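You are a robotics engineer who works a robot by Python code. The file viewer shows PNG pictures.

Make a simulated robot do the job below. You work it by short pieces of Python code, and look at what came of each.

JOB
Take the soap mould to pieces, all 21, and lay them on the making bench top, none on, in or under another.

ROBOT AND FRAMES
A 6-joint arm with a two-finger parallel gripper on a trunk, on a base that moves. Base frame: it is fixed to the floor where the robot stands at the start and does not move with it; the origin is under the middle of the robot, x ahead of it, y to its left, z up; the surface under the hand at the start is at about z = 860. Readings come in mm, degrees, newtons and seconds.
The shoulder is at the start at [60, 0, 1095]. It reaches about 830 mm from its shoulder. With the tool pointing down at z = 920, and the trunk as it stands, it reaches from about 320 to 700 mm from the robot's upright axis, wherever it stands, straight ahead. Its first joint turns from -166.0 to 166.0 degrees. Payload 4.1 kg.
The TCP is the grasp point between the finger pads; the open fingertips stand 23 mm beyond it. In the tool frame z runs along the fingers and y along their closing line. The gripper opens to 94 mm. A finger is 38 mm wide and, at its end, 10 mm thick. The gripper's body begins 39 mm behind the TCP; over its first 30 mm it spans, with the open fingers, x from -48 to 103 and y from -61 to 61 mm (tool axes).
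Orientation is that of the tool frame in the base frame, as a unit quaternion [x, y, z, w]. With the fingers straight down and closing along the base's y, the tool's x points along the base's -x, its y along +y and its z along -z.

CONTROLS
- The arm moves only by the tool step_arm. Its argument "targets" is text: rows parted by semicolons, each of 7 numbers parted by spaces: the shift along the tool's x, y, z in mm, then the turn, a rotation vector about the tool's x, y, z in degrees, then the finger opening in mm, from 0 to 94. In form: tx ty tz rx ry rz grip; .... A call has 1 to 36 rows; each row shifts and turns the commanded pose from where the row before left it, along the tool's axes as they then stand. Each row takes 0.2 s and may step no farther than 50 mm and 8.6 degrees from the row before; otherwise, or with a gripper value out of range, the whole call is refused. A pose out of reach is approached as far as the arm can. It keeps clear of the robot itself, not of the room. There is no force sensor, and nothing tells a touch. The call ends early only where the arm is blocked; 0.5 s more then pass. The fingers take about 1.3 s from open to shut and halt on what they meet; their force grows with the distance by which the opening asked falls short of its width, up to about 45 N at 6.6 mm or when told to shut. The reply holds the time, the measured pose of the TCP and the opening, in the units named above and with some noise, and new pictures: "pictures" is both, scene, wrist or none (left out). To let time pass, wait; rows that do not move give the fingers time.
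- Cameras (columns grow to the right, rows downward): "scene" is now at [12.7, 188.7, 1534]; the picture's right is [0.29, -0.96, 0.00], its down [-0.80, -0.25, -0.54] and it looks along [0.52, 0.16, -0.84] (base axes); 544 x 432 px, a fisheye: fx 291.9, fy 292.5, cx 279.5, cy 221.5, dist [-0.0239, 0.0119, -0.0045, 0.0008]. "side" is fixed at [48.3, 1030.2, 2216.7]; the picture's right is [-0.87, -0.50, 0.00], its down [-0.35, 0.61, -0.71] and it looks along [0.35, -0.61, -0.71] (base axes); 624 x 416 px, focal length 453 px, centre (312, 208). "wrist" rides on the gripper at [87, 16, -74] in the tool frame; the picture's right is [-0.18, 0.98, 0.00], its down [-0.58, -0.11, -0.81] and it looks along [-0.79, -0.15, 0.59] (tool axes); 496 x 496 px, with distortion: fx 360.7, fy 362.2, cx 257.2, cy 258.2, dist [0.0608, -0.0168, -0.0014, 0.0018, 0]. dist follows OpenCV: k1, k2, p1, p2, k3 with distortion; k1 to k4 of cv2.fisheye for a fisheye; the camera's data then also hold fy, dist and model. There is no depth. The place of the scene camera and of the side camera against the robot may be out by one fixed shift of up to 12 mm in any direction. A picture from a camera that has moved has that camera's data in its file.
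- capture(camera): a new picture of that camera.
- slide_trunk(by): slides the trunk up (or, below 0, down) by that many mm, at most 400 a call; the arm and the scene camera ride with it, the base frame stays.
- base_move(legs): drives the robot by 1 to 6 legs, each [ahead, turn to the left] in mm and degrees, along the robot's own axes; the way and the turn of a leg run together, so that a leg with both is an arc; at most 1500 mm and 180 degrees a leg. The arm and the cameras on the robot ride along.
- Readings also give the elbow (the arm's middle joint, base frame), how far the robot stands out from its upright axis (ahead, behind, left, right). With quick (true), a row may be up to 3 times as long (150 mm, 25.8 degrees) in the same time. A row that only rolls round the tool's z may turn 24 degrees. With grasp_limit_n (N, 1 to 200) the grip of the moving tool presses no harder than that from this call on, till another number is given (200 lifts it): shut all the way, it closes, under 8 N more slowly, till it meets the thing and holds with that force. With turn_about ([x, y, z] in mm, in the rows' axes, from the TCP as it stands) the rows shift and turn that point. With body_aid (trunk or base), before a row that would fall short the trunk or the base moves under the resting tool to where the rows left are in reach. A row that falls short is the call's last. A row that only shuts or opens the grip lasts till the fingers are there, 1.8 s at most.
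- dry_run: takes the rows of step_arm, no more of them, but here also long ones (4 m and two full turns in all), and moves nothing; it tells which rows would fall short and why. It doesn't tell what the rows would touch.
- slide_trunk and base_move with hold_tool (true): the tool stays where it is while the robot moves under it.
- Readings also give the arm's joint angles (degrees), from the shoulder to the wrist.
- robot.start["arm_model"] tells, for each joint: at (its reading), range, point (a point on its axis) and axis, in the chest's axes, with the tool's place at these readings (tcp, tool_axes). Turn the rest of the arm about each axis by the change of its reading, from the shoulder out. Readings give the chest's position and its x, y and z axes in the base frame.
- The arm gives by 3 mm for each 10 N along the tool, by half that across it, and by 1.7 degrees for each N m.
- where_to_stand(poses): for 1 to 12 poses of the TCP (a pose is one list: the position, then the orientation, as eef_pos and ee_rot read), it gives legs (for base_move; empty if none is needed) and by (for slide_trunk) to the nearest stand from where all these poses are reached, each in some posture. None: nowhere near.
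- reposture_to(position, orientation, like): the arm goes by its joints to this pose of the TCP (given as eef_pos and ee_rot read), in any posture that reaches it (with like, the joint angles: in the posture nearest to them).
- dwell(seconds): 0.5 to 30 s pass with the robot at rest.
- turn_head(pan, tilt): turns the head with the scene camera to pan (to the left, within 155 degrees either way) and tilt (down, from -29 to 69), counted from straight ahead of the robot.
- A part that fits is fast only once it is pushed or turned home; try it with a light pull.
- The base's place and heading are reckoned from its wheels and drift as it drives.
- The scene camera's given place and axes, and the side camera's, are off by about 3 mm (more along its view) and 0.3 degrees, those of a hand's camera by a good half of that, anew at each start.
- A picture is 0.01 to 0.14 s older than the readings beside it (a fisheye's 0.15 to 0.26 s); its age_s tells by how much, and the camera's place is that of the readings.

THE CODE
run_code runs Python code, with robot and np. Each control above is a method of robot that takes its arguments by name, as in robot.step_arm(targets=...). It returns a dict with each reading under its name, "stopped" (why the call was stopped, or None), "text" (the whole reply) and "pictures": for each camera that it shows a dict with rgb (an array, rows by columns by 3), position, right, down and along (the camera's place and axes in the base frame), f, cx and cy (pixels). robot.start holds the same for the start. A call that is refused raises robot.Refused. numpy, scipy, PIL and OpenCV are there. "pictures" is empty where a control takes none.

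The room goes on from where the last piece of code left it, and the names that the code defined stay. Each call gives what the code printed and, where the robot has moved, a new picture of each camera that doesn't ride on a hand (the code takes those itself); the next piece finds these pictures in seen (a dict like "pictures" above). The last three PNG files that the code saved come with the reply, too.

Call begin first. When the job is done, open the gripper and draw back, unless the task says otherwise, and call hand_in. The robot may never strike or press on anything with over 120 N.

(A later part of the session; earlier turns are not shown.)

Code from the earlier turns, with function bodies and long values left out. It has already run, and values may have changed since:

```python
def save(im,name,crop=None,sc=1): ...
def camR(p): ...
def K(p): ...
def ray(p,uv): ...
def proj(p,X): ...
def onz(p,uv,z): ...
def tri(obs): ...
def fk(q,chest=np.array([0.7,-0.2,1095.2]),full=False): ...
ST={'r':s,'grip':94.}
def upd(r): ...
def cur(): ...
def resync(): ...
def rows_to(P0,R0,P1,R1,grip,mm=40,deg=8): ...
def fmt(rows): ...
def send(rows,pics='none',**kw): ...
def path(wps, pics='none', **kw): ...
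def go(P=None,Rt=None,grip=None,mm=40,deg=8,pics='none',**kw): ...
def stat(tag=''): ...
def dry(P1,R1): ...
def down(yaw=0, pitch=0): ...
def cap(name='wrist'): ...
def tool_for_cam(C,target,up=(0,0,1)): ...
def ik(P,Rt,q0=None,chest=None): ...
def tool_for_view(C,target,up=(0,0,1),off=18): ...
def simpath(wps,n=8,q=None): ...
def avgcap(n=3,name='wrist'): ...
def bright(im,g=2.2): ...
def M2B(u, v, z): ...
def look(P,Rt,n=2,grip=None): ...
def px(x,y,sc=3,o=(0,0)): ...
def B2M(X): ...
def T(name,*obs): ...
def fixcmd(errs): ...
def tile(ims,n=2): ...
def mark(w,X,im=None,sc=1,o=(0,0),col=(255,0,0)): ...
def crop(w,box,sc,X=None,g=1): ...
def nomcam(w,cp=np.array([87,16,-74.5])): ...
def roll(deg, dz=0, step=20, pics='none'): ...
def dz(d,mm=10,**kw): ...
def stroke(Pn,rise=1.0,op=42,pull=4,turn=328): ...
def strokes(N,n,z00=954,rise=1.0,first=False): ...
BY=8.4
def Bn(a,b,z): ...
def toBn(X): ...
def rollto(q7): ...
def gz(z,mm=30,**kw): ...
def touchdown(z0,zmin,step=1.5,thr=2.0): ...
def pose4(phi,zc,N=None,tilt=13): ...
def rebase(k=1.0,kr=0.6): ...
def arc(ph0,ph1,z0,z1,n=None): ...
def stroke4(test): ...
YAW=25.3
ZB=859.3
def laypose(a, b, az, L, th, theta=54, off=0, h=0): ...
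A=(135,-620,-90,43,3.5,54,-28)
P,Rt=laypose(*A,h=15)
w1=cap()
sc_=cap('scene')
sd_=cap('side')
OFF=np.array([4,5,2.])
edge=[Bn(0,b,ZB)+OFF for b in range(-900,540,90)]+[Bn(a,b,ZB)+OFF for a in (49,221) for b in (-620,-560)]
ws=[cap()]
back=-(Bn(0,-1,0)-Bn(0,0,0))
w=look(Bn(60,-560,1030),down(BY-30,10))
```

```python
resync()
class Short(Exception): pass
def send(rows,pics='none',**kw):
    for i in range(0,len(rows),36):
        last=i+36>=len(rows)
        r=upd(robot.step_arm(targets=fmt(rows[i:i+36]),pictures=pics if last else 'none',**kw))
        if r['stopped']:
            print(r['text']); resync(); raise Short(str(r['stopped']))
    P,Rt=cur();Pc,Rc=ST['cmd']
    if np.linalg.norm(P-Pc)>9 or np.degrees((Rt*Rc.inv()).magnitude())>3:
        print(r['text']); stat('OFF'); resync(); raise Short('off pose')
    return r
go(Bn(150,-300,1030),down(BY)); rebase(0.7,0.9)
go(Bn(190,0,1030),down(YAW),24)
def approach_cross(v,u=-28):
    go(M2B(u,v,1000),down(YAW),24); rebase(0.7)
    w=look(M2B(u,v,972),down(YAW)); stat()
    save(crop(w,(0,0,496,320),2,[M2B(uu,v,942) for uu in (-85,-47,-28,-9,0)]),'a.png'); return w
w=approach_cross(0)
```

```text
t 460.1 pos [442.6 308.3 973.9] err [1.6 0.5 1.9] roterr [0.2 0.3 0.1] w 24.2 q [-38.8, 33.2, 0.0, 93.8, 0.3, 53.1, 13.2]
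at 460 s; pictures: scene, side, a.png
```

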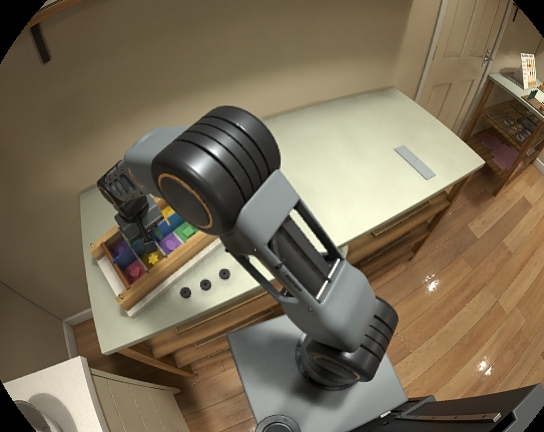

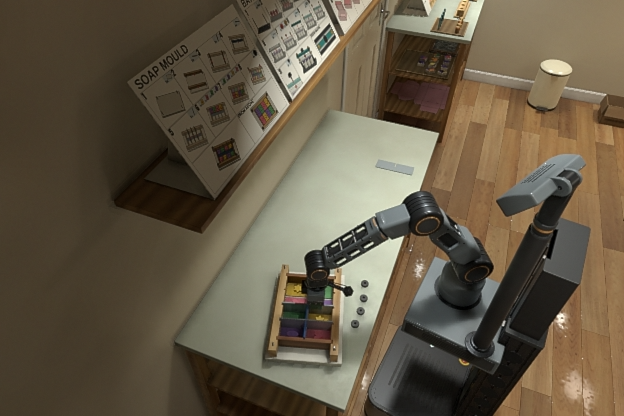

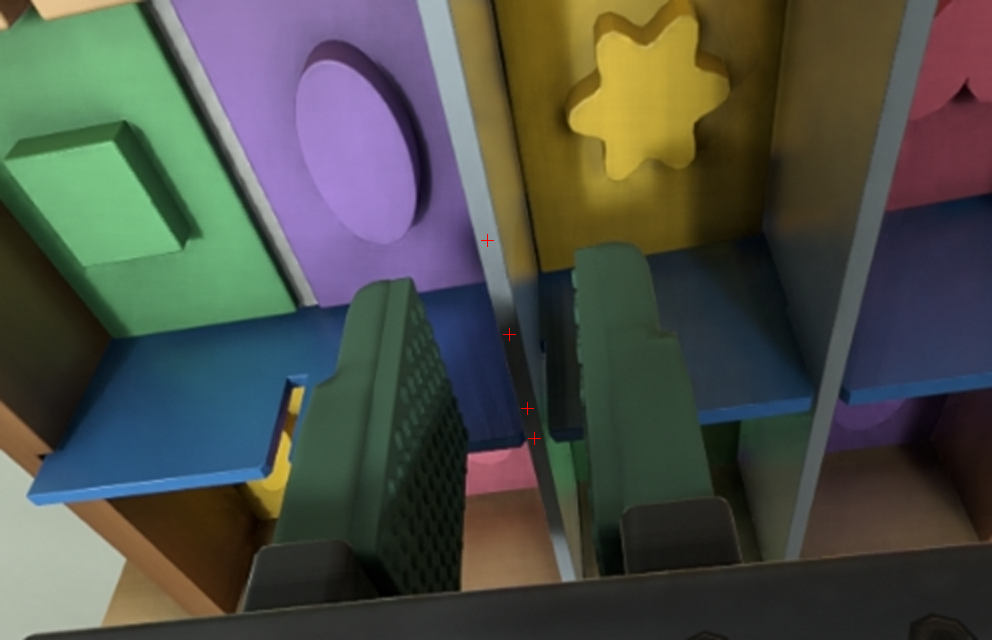

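```python
def pull(P,ztop=1015,zend=1040):
    go(P,mm=8); upd(robot.dwell(seconds=0.5)); za=ST['r']['eef_pos'][2]
    go(grip=0); zb=ST['r']['eef_pos'][2]; stat('gripped'); ws=[cap()]
    dz(5,mm=2.5); dz(5,mm=2.5); stat('10 up')
    if ST['cmd'][0][2]-ST['r']['eef_pos'][2]>5: raise Short('stuck')
    gz(ztop,mm=5); gz(zend); stat('out'); ws.append(cap())
    return (za+zb)/2,ws
def lay(A,h=-1,gs=(12,22,32,42),backd=40):
    a,b,az=A[:3]
    P,Rt=laypose(*A,h=100)
    d=Bn(np.cos(np.radians(az)),np.sin(np.radians(az)),0)-Bn(0,0,0)
    pre=P-d*170; pre[2]=1030
    go(Bn(190,0,1040),down(BY)); go(pre,down(BY+az+90))
    go(P,Rt,mm=25,deg=6)
    go(*laypose(*A,h=15),mm=15); rebase(0.8); 
    go(*laypose(*A,h=4),mm=4); go(*laypose(*A,h=h),mm=2); stat('down'); ws=[cap()]
    for g in gs: go(grip=g)
    stat('open'); ws.append(cap())
    go(ST['cmd'][0]-d*backd,mm=3); ws.append(cap())
    gz(ST['cmd'][0][2]+90); ws.append(cap())
    go(pre,down(BY+az+90)); stat('away')
    return ws
zg,ws=pull(M2B(-28,0,948)); print(zg)
ws+=lay((135,-535,-90,zg-23-882,3.5,54,-28))
save(tile([crop(w,(0,0,496,320),1.05) for w in ws],3),'b.png')
go(Bn(190,0,1030),down(YAW),24)
w=approach_cross(58)
```

```text
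gripped t 463.3 pos [441.7 308.6 947.6] err [ 0.7  0.8 -0.4] roterr [0.1 0.2 0.1] w 3.4 q [-38.8, 35.6, 0.0, 94.6, 0.2, 49.9, 13.2]
10 up t 464.7 pos [442.4 308.3 958.2] err [1.4 0.5 0.2] roterr [0.1 0.2 0.1] w 3.4 q [-38.8, 34.7, 0.0, 94.3, 0.3, 51.2, 13.2]
out t 468.1 pos [ 442.7  307.4 1040.4] err [ 1.7 -0.4  0.4] roterr [0.1 0.4 0.2] w 3.4 q [-38.6, 27.5, 0.0, 90.3, 0.2, 62.4, 13.1]
947.8
down t 478.7 pos [ 475.2 -463.1  896.6] err [-0.2 -1.1 -1.8] roterr [-0.2  0.1  0.2] w 3.4 q [39.1, 52.8, 0.0, 88.7, -100.6, 33.9, 40.8]
open t 481.8 pos [ 475.5 -464.   898.8] err [ 0.1 -2.   0.4] roterr [-0.4 -0.1  0.1] w 41.8 q [39.2, 52.8, 0.0, 88.5, -100.8, 33.9, 40.9]
away t 487.8 pos [ 450.4 -294.7 1028.7] err [-0.1 -0.9 -1.3] roterr [-0.2 -0.1  0.1] w 42.1 q [37.0, 27.9, 0.0, 91.7, 0.0, 60.2, -45.5]
 t 493.8 pos [418.7 358.6 970.3] err [ 2.5 -1.6 -1.7] roterr [-0.2  0.2 -0. ] w 24.3 q [-45.1, 35.7, 0.0, 89.8, 0.0, 54.7, 19.8]
at 494 s; pictures: scene, side, b.png, a.png
```

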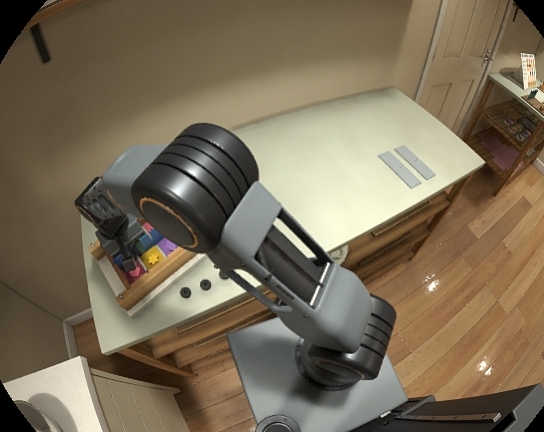

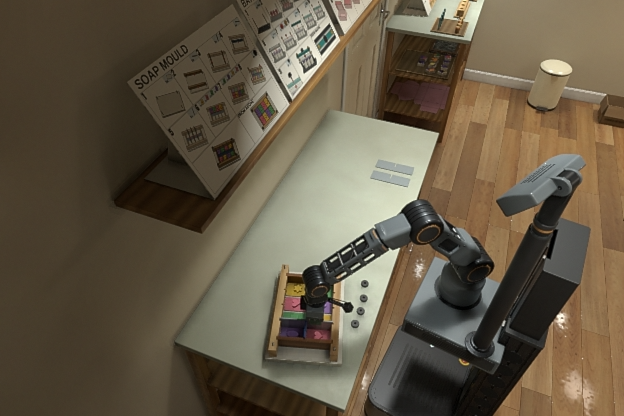

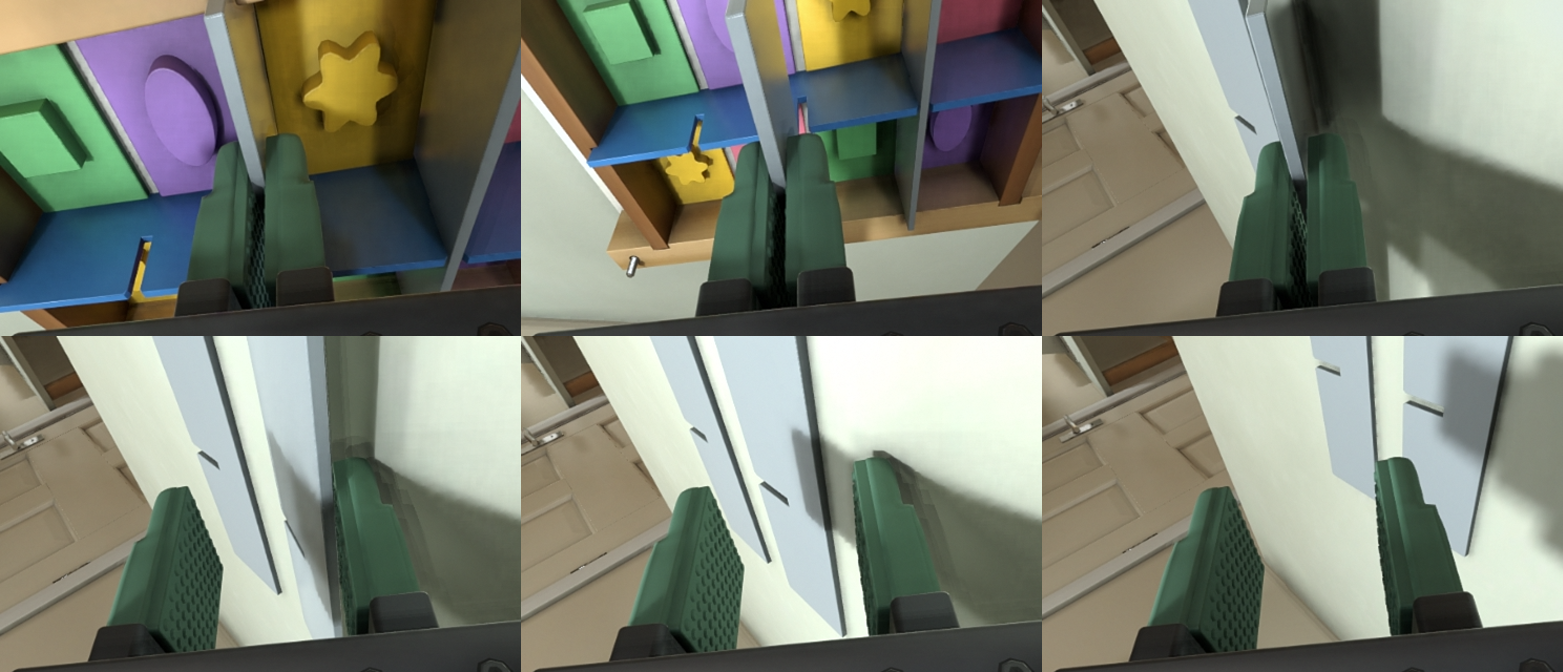

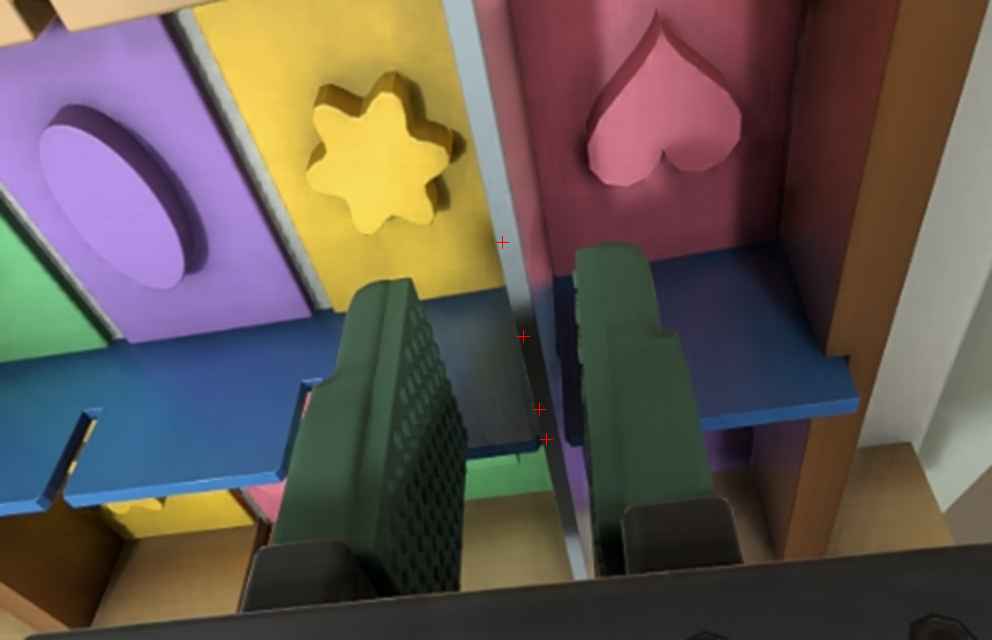

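```python
rebase(0.8)
zg,ws=pull(M2B(-28,58.3,948)); print(zg)
ws+=lay((135,-450,-90,zg-23-882,3.5,54,-28))
save(tile([crop(w,(0,0,496,320),1.05) for w in ws],3),'b.png')
go(Bn(190,0,1030),down(YAW),24)
go(M2B(0,0,1010),down(YAW+90),24); rebase(0.7)
w=look(M2B(0,0,972),down(YAW+90)); stat()
save(crop(w,(0,0,496,320),2,[M2B(0,vv,941) for vv in (-58,-19,0,19,58,119)]),'a.png')
```

```text
gripped t 498.0 pos [415.8 360.1 946.9] err [-0.2 -0.4 -1.1] roterr [-0.1  0.1 -0. ] w 3.2 q [-45.4, 37.9, 0.0, 90.6, 0.0, 51.7, 20.1]
10 up t 499.5 pos [415.3 360.5 958.1] err [-0.7  0.   0.1] roterr [-0.1  0.1 -0. ] w 3.2 q [-45.4, 36.9, 0.0, 90.4, 0.0, 52.9, 20.1]
out t 502.9 pos [ 415.   359.5 1039.7] err [-1.  -1.  -0.3] roterr [-0.1  0.1 -0. ] w 3.2 q [-45.4, 29.9, 0.0, 86.6, 0.0, 63.7, 20.1]
946.9
down t 513.3 pos [ 463.4 -378.5  898.4] err [0.3 0.1 0.5] roterr [-0.2 -0.   0.1] w 3.2 q [31.8, 45.6, 0.0, 104.1, -104.5, 39.5, 53.2]
open t 516.7 pos [ 464.5 -378.8  898.6] err [ 1.4 -0.2  0.7] roterr [-0.3 -0.2  0.2] w 42.0 q [31.9, 45.6, 0.0, 104.0, -104.6, 39.6, 53.1]
away t 522.8 pos [ 440.8 -210.3 1030.1] err [2.6 0.1 0.1] roterr [-0.1  0.1  0.1] w 42.0 q [28.8, 19.1, 0.0, 105.0, -0.2, 56.0, -37.1]
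 t 529.0 pos [467.2 318.3 971.5] err [ 0.9 -1.5 -0.5] roterr [ 0.  -0.2  0. ] w 24.1 q [-38.0, 37.4, 0.0, 86.9, 0.0, 55.6, -77.3]
at 529 s; pictures: scene, side, b.png, a.png
```

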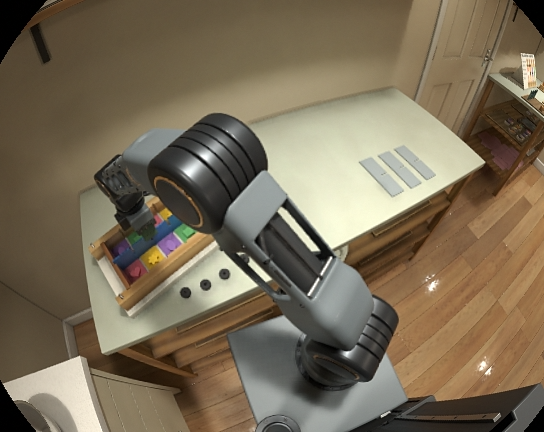

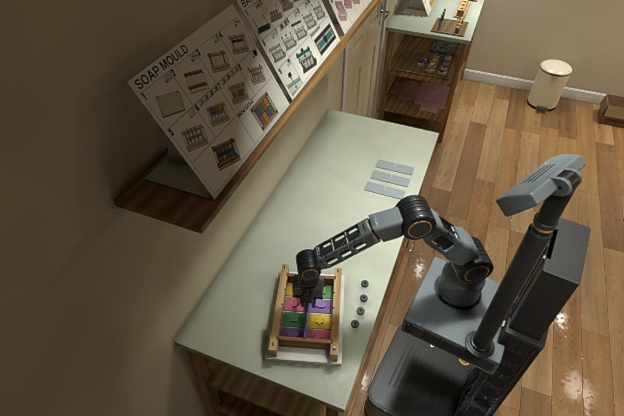

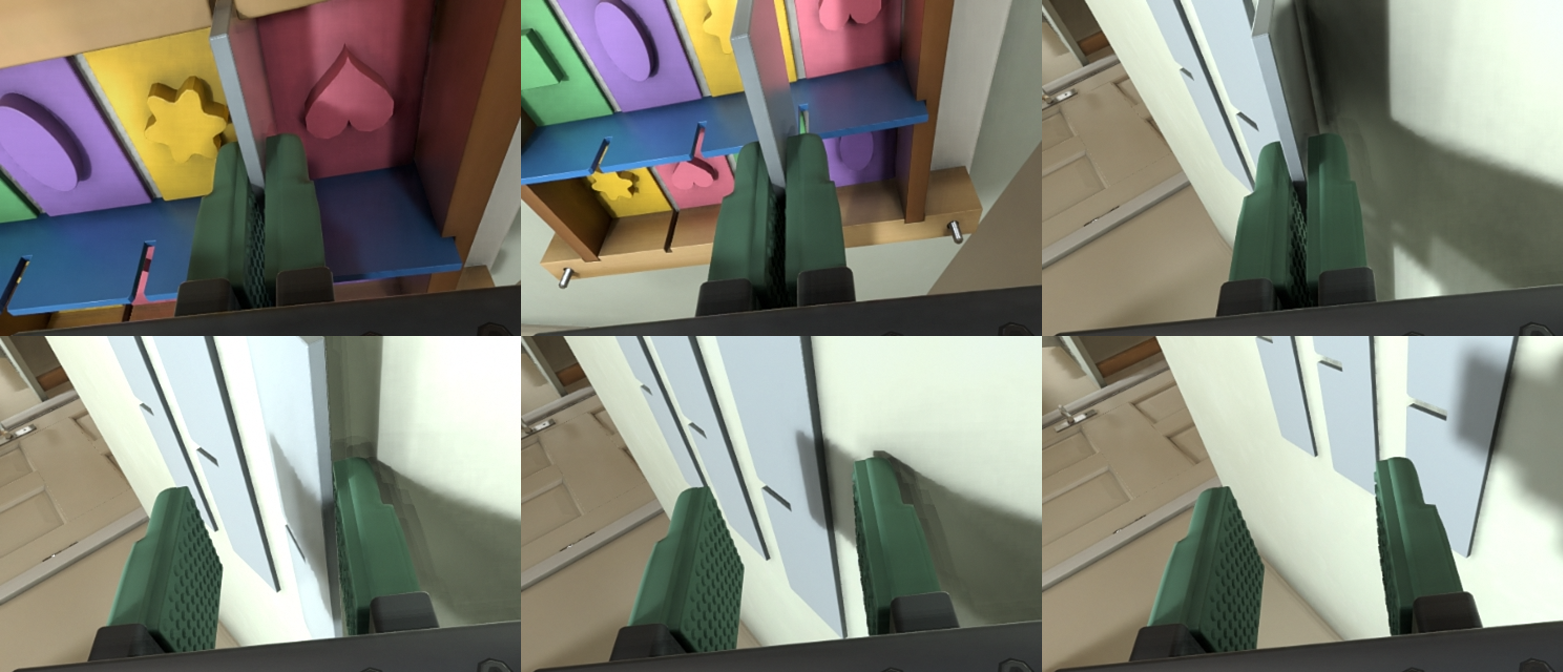

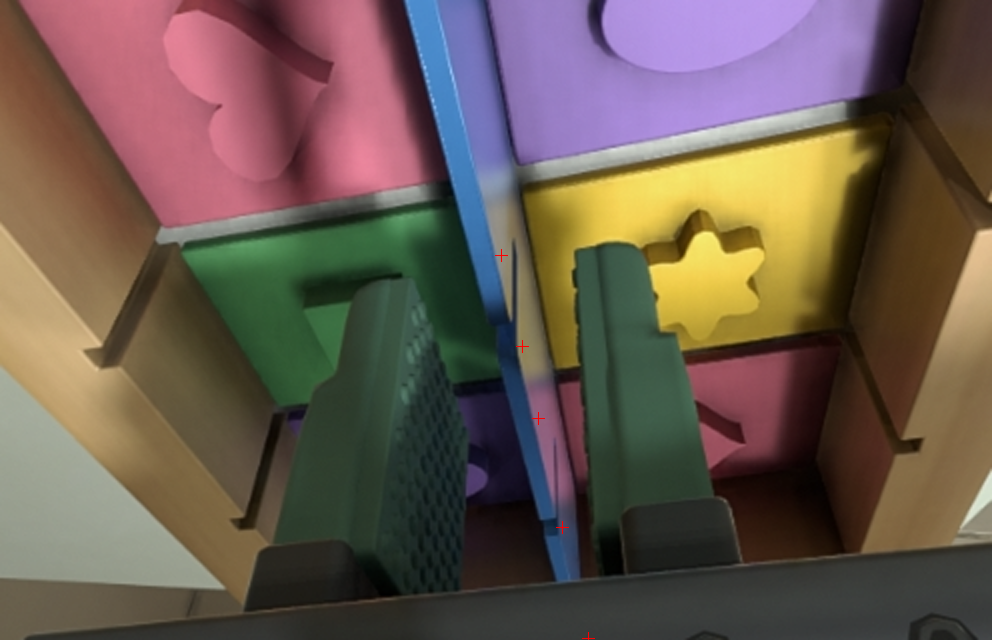

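```python
go(M2B(2.3,0,972))
zg,ws=pull(M2B(2.3,0,948)); print(zg)
save(tile([crop(w,(0,0,496,320),1.5) for w in ws],2),'a.png')
Ab=(400,-400,-65,zg-23-882,3.5,54,0)
P,Rt=laypose(*Ab,h=100); d=Bn(np.cos(np.radians(-65)),np.sin(np.radians(-65)),0)-Bn(0,0,0); pre=P-d*170; pre[2]=1030
simpath([(Bn(190,0,1040),down(BY)),(pre,down(BY+25)),(P,Rt),laypose(*Ab,h=0)],4)
```

```text
gripped t 532.9 pos [468.  320.2 948.8] err [-0.4 -0.5  0.8] roterr [-0. -0.  0.] w 3.2 q [-38.1, 39.9, 0.0, 86.9, -0.1, 53.1, -77.2]
10 up t 534.3 pos [469.  320.  955.9] err [ 0.6 -0.7 -2.1] roterr [ 0.1 -0.1  0. ] w 3.2 q [-38.1, 38.9, 0.0, 86.8, -0.1, 54.2, -77.2]
out t 537.8 pos [ 468.9  320.5 1038.4] err [ 0.5 -0.2 -1.6] roterr [-0. -0.  0.] w 3.2 q [-38.1, 32.3, 0.0, 82.9, -0.1, 64.8, -77.2]
948.7
[-31.   25.7   0.   93.   -0.   61.2 -57.6] 0.0
[-22.7  20.8   0.  100.4  -0.   58.8 -39.1] 0.0
[-13.5  17.8   0.  104.7  -0.   57.4 -21.6] 0.0
[ -3.8  16.8   0.  106.2  -0.   57.   -4.7] 0.0
--
[  2.1  22.8   0.   98.   -0.   59.3 -16.7] 0.0
[  7.   29.7   0.   87.8  -0.   62.6 -27.9] 0.0
[ 11.3  37.7   0.   75.1  -0.   67.2 -38.4] 0.0
[ 14.8  47.8   0.   58.2  -0.   74.  -48.2] 0.0
--
[ 14.9  48.6   0.   58.9 -10.1  62.7 -44.5] 0.0
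[ 15.1  50.4   0.   59.4 -22.6  51.5 -37.3] 0.0
[ 15.6  53.8   0.   58.5 -39.5  42.  -25.1] 0.0
[ 16.5  59.5   0.   54.6 -61.5  36.4  -7.7] 0.0
--
[ 16.5  61.8   0.   54.8 -64.5  35.2  -3.9] 0.0
[ 16.5  64.3   0.   54.5 -67.4  34.3  -0.4] 0.0
[ 16.5  67.1   0.   53.7 -70.1  33.6   2.8] 0.0
[ 16.5  70.1   0.   52.3 -72.5  33.1   5.7] 0.0
--
at 538 s; pictures: scene, side, a.png
```

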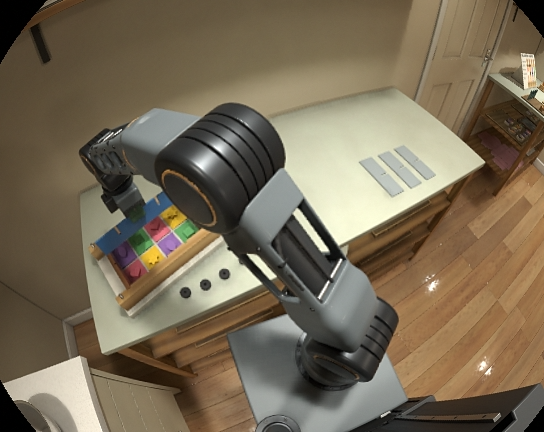

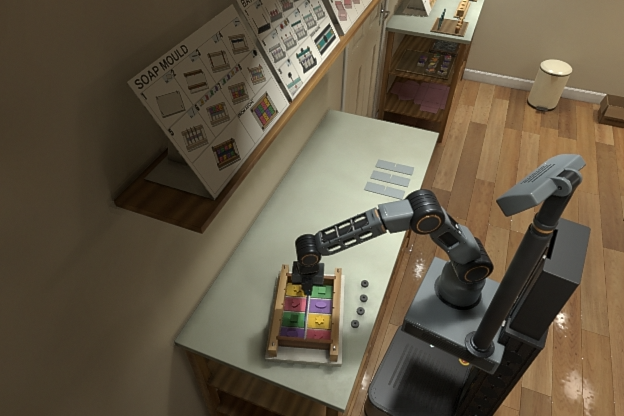

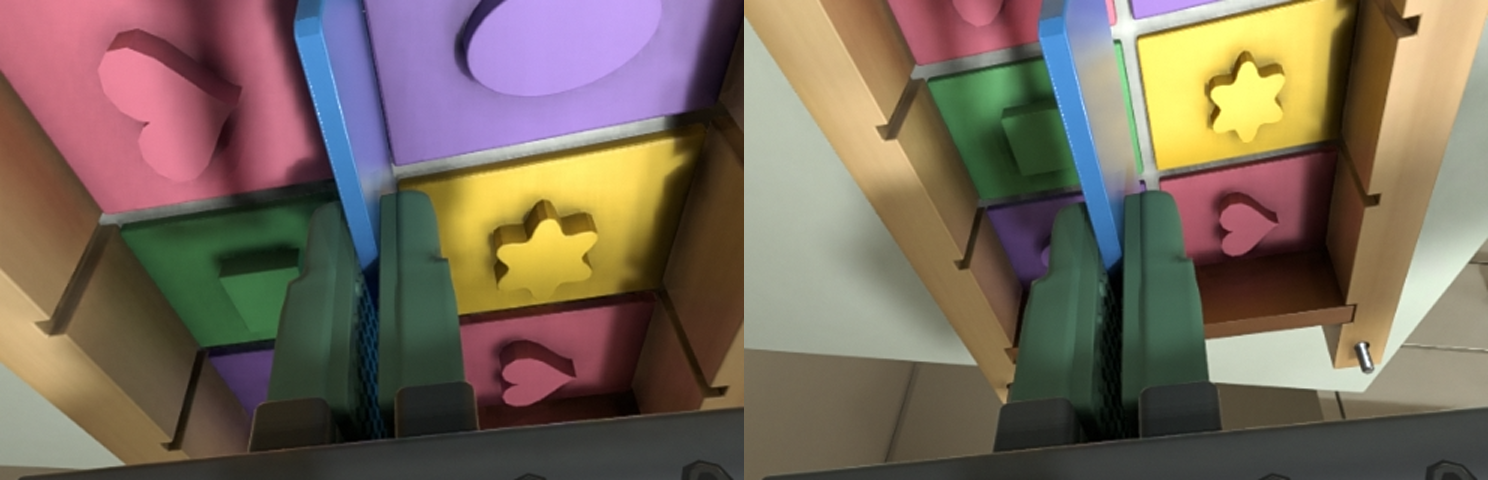

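```python
ws=lay(Ab)
save(tile([crop(w,(0,0,496,320),1.5) for w in ws],2),'b.png')
MC=M2B(2.3,0,0)[:2]
go(Bn(190,0,1030),down(YAW),34)
go(M2B(0,-121.5,1000),down(YAW),34); rebase(0.7)
w=look(M2B(0,-121.5,965),down(YAW)); stat(); E1=w
save(crop(w,(0,0,496,320),3,[M2B(u,v,927) for u in (-19,0,19,85) for v in (-127.5,-115.5)]),'a.png')
```

```text
down t 548.8 pos [ 723.6 -293.2  899.1] err [-0.4 -0.1  0.2] roterr [-0.3 -0.1  0. ] w 3.2 q [16.5, 70.3, 0.0, 52.2, -72.9, 33.1, 6.2]
open t 552.0 pos [ 723.3 -292.2  900.1] err [-0.7  0.9  1.2] roterr [-0.3  0.   0.1] w 42.4 q [16.5, 70.3, 0.0, 52.1, -72.8, 33.1, 6.0]
away t 558.0 pos [ 629.9 -152.1 1030.5] err [-0.5 -0.9  0.5] roterr [-0.1 -0.4 -0. ] w 42.4 q [14.9, 47.5, 0.0, 58.6, 0.0, 73.5, -48.3]
 t 562.9 pos [520.2 211.9 965.2] err [-0.1  1.   0.2] roterr [ 0.1 -0.2 -0.2] w 34.4 q [-24.6, 36.0, 0.0, 90.3, -0.2, 53.5, -0.4]
at 563 s; pictures: scene, side, b.png, a.png
```

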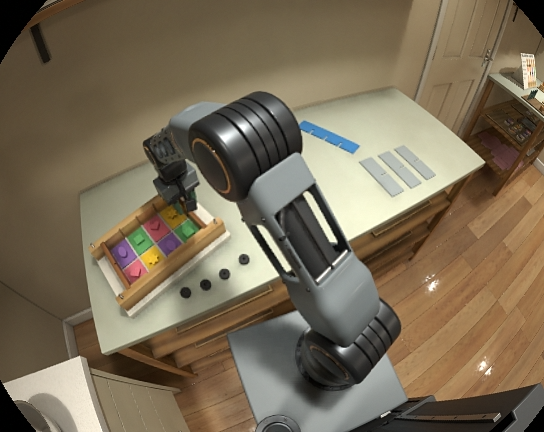

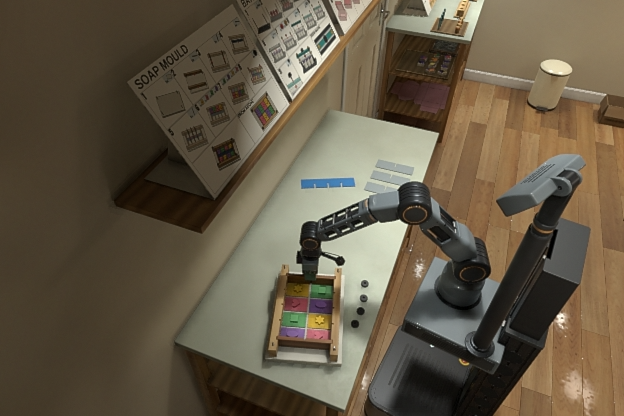

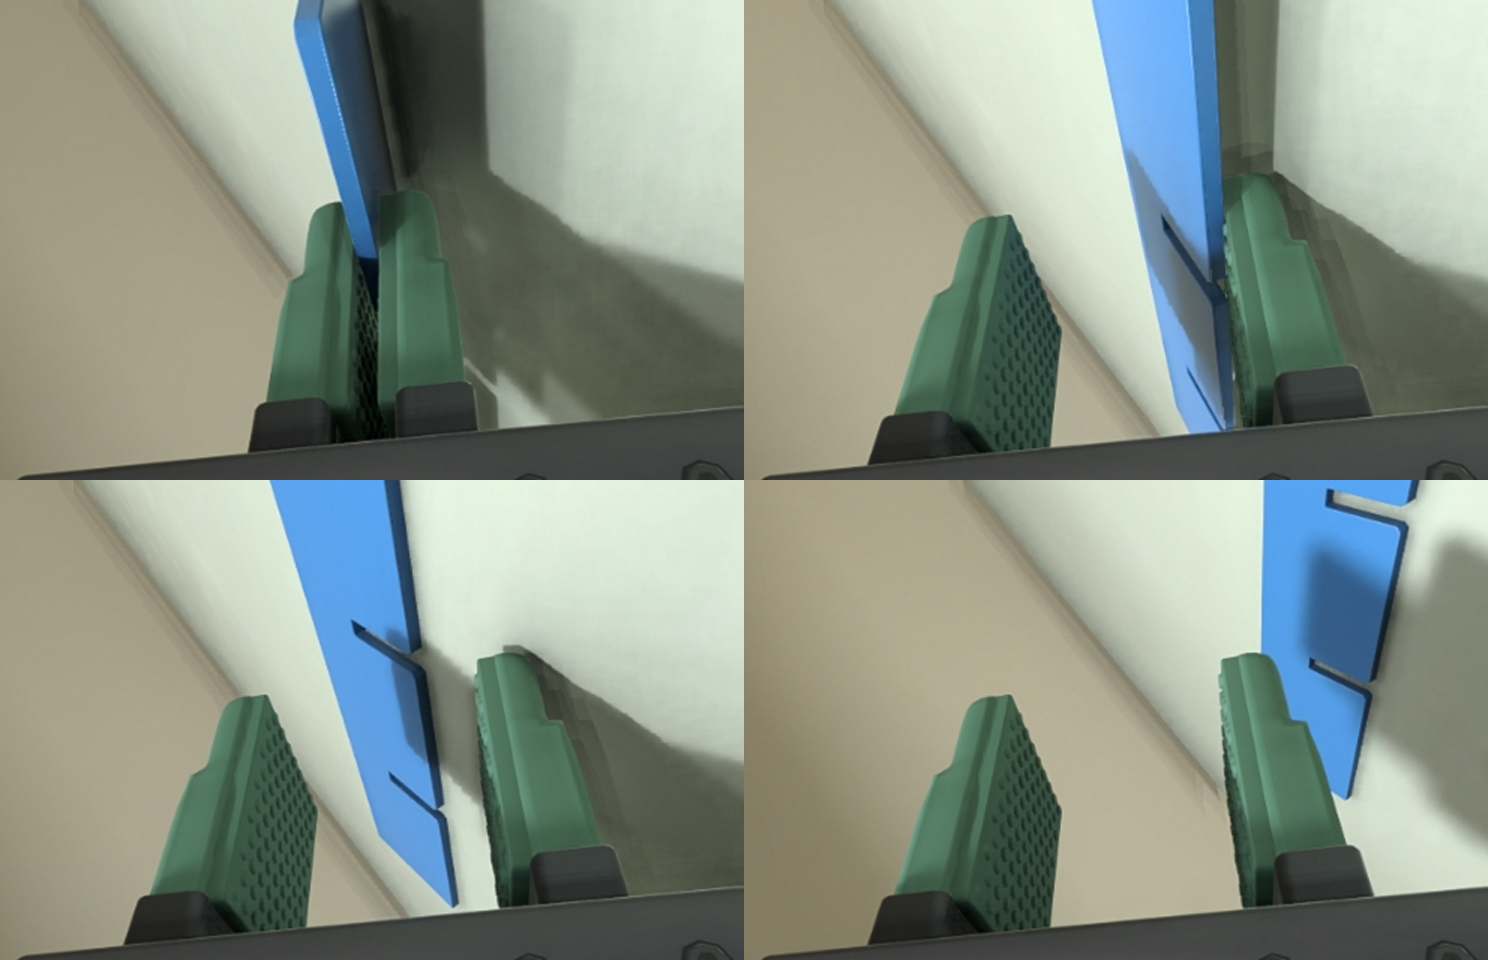

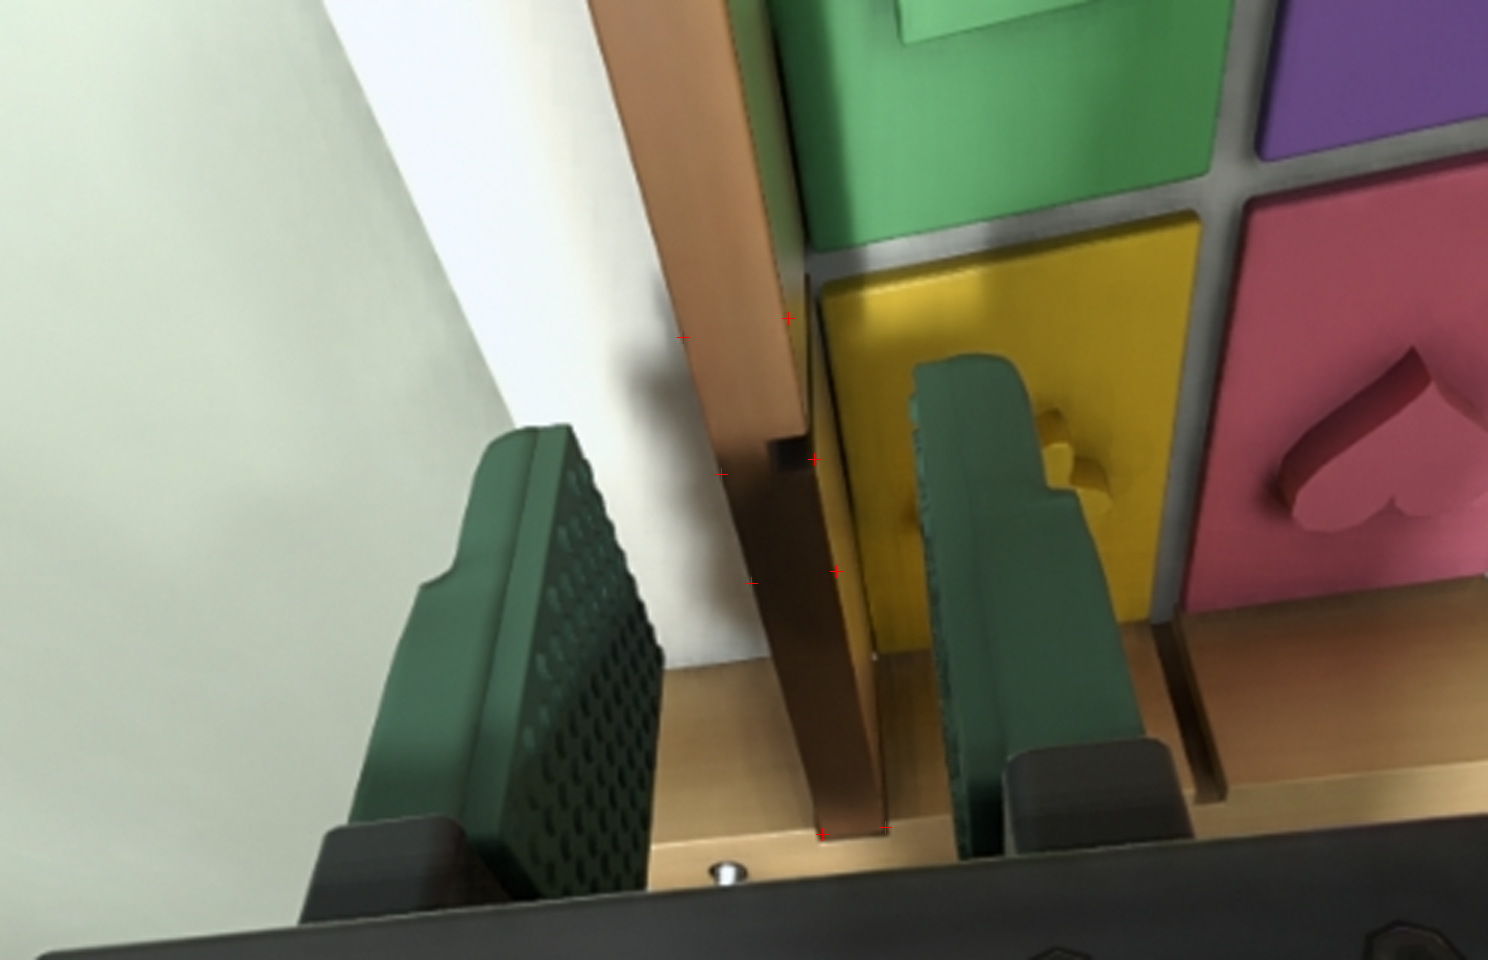

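```python
zg,ws=pull(M2B(0,-121.5,937),ztop=1000,zend=1040); print(zg)
ws+=lay((391,-310,-65,zg-23-882,12,52,0),h=-0.5,gs=(21,30,38))
save(tile([crop(w,(0,0,496,320),1.05) for w in ws],3),'b.png')
go(Bn(190,0,1030),down(YAW),34)
go(M2B(0,121.5,1000),down(YAW),34); rebase(0.7)
w=look(M2B(0,121.5,965),down(YAW)); stat(); E2=w
save(crop(w,(0,0,496,320),2,[M2B(u,v,927) for u in (-19,0,19,85) for v in (127.5,115.5)]),'a.png')
```

```text
gripped t 565.9 pos [521.1 210.5 938.5] err [ 0.8 -0.4  1.5] roterr [-0.1 -0.2 -0.2] w 11.6 q [-24.6, 38.8, 0.0, 91.1, -0.2, 49.9, -0.4]
10 up t 567.4 pos [519.9 209.1 947. ] err [-0.4 -1.8  0. ] roterr [-0.1 -0.2 -0.2] w 11.6 q [-24.5, 37.8, 0.0, 91.0, -0.2, 51.0, -0.5]
out t 570.8 pos [ 522.2  208.8 1040.1] err [ 1.9 -2.1  0.1] roterr [-0.1 -0.2 -0.2] w 11.6 q [-24.4, 30.1, 0.0, 86.3, -0.2, 63.4, -0.7]
938.6
down t 579.9 pos [ 709.1 -217.1  898.8] err [ 0.5 -1.7  0.4] roterr [-0.  -0.   0.2] w 11.6 q [9.9, 63.3, 0.0, 65.4, -76.3, 36.1, 16.2]
open t 582.5 pos [ 709.2 -216.9  898.5] err [ 0.6 -1.5  0.1] roterr [-0.  -0.   0.2] w 37.1 q [9.9, 63.4, 0.0, 65.4, -76.3, 36.1, 16.2]
away t 588.6 pos [ 613.9  -72.8 1029.9] err [-1.1  0.7 -0.1] roterr [-0.1 -0.  -0. ] w 37.1 q [7.5, 40.7, 0.0, 70.6, -0.2, 68.5, -40.8]
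 t 594.3 pos [417.8 429.9 963.2] err [ 1.4 -0.7 -1.8] roterr [ 0.  -0.1 -0.1] w 34.5 q [-50.4, 45.5, 0.0, 74.1, -0.2, 60.4, 25.3]
at 594 s; pictures: scene, side, b.png, a.png
```

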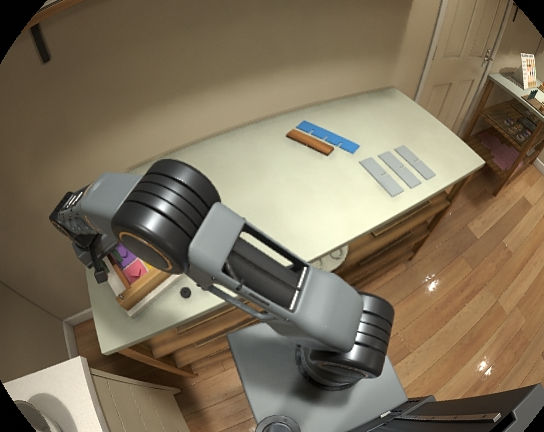

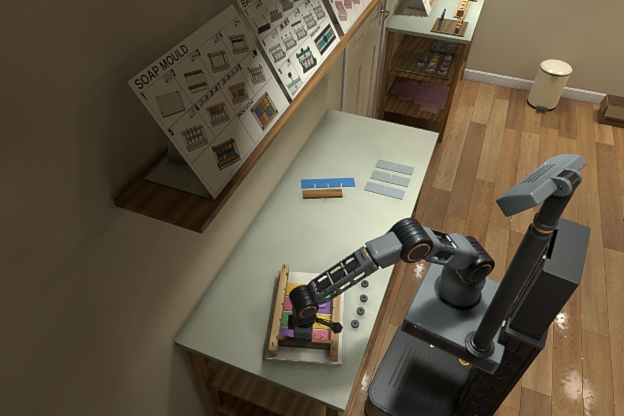

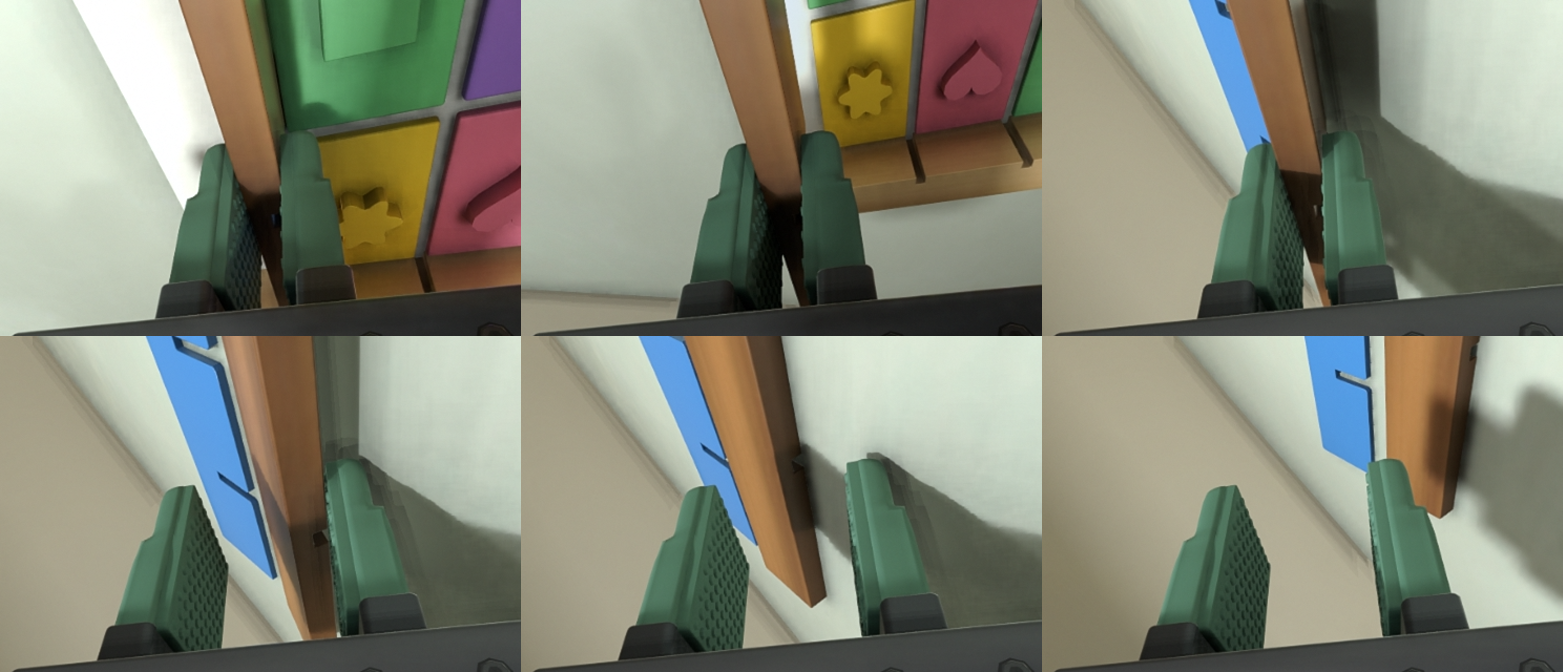

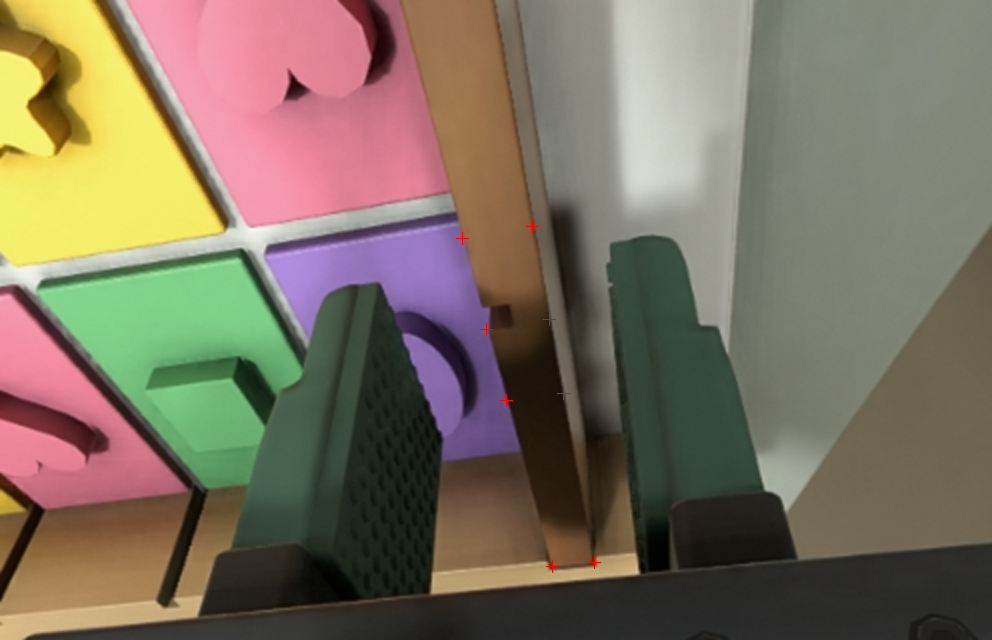

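```python
rebase(0.7)
zg,ws=pull(M2B(0,122,938),ztop=1000,zend=1040); print(zg)
ws+=lay((135,-365,-90,zg-23-882,12,52,0),h=-0.5,gs=(21,30,38))
save(tile([crop(w,(0,0,496,320),1.05) for w in ws],3),'b.png')
go(Bn(190,0,1030),down(YAW),94)
TV=[]
w=look(M2B(-45,-20,1050),down(YAW,22),3); stat(); TV.append(w); save(crop(w,(0,0,496,320),3),'a.png')
w=look(M2B(0,-150,975),down(YAW+90,0),3); stat(); TV.append(w); save(crop(w,(0,0,496,320),3),'c.png')
```

```text
gripped t 597.9 pos [414.  431.2 937.7] err [-2.2  0.2 -0.3] roterr [-0.1 -0.1 -0. ] w 11.3 q [-50.5, 47.6, 0.0, 75.1, -0.2, 57.4, 25.5]
10 up t 599.3 pos [414.1 430.5 949.2] err [-2.1 -0.5  1.2] roterr [-0.1 -0.1 -0. ] w 11.2 q [-50.7, 46.6, 0.0, 74.9, -0.3, 58.5, 25.6]
out t 602.7 pos [ 414.7  431.2 1041.1] err [-1.5  0.2  1.1] roterr [-0.1 -0.1 -0. ] w 11.2 q [-50.7, 40.2, 0.0, 69.6, -0.2, 70.2, 25.5]
937.7
down t 613.0 pos [ 480.6 -301.9  899.3] err [ 0.6 -0.3  1.5] roterr [-0.1  0.1 -0. ] w 11.2 q [22.2, 42.9, 0.0, 108.7, -95.0, 43.2, 52.9]
open t 615.8 pos [ 480.7 -301.7  898.8] err [ 0.7 -0.1  1. ] roterr [-0.1  0.1 -0. ] w 37.7 q [22.1, 43.0, 0.0, 108.6, -95.0, 43.2, 52.9]
away t 621.9 pos [ 452.6 -131.8 1030.5] err [-2.6  1.6  0.5] roterr [-0.2  0.1  0.2] w 37.7 q [18.4, 15.6, 0.0, 109.8, -0.4, 54.5, -26.8]
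 t 625.8 pos [ 432.5  285.7 1051. ] err [-3.7  2.3  1. ] roterr [-0.4  0.   0.1] w 93.8 q [-36.0, 35.8, 0.0, 77.4, 3.7, 88.7, 9.9]
 t 629.0 pos [529.6 186.7 974.4] err [-2.9  1.6 -0.6] roterr [-0.  -0.   0.2] w 93.8 q [-21.6, 35.4, 0.0, 89.8, 0.0, 54.8, -93.9]
at 629 s; pictures: scene, side, b.png, a.png, c.png
```

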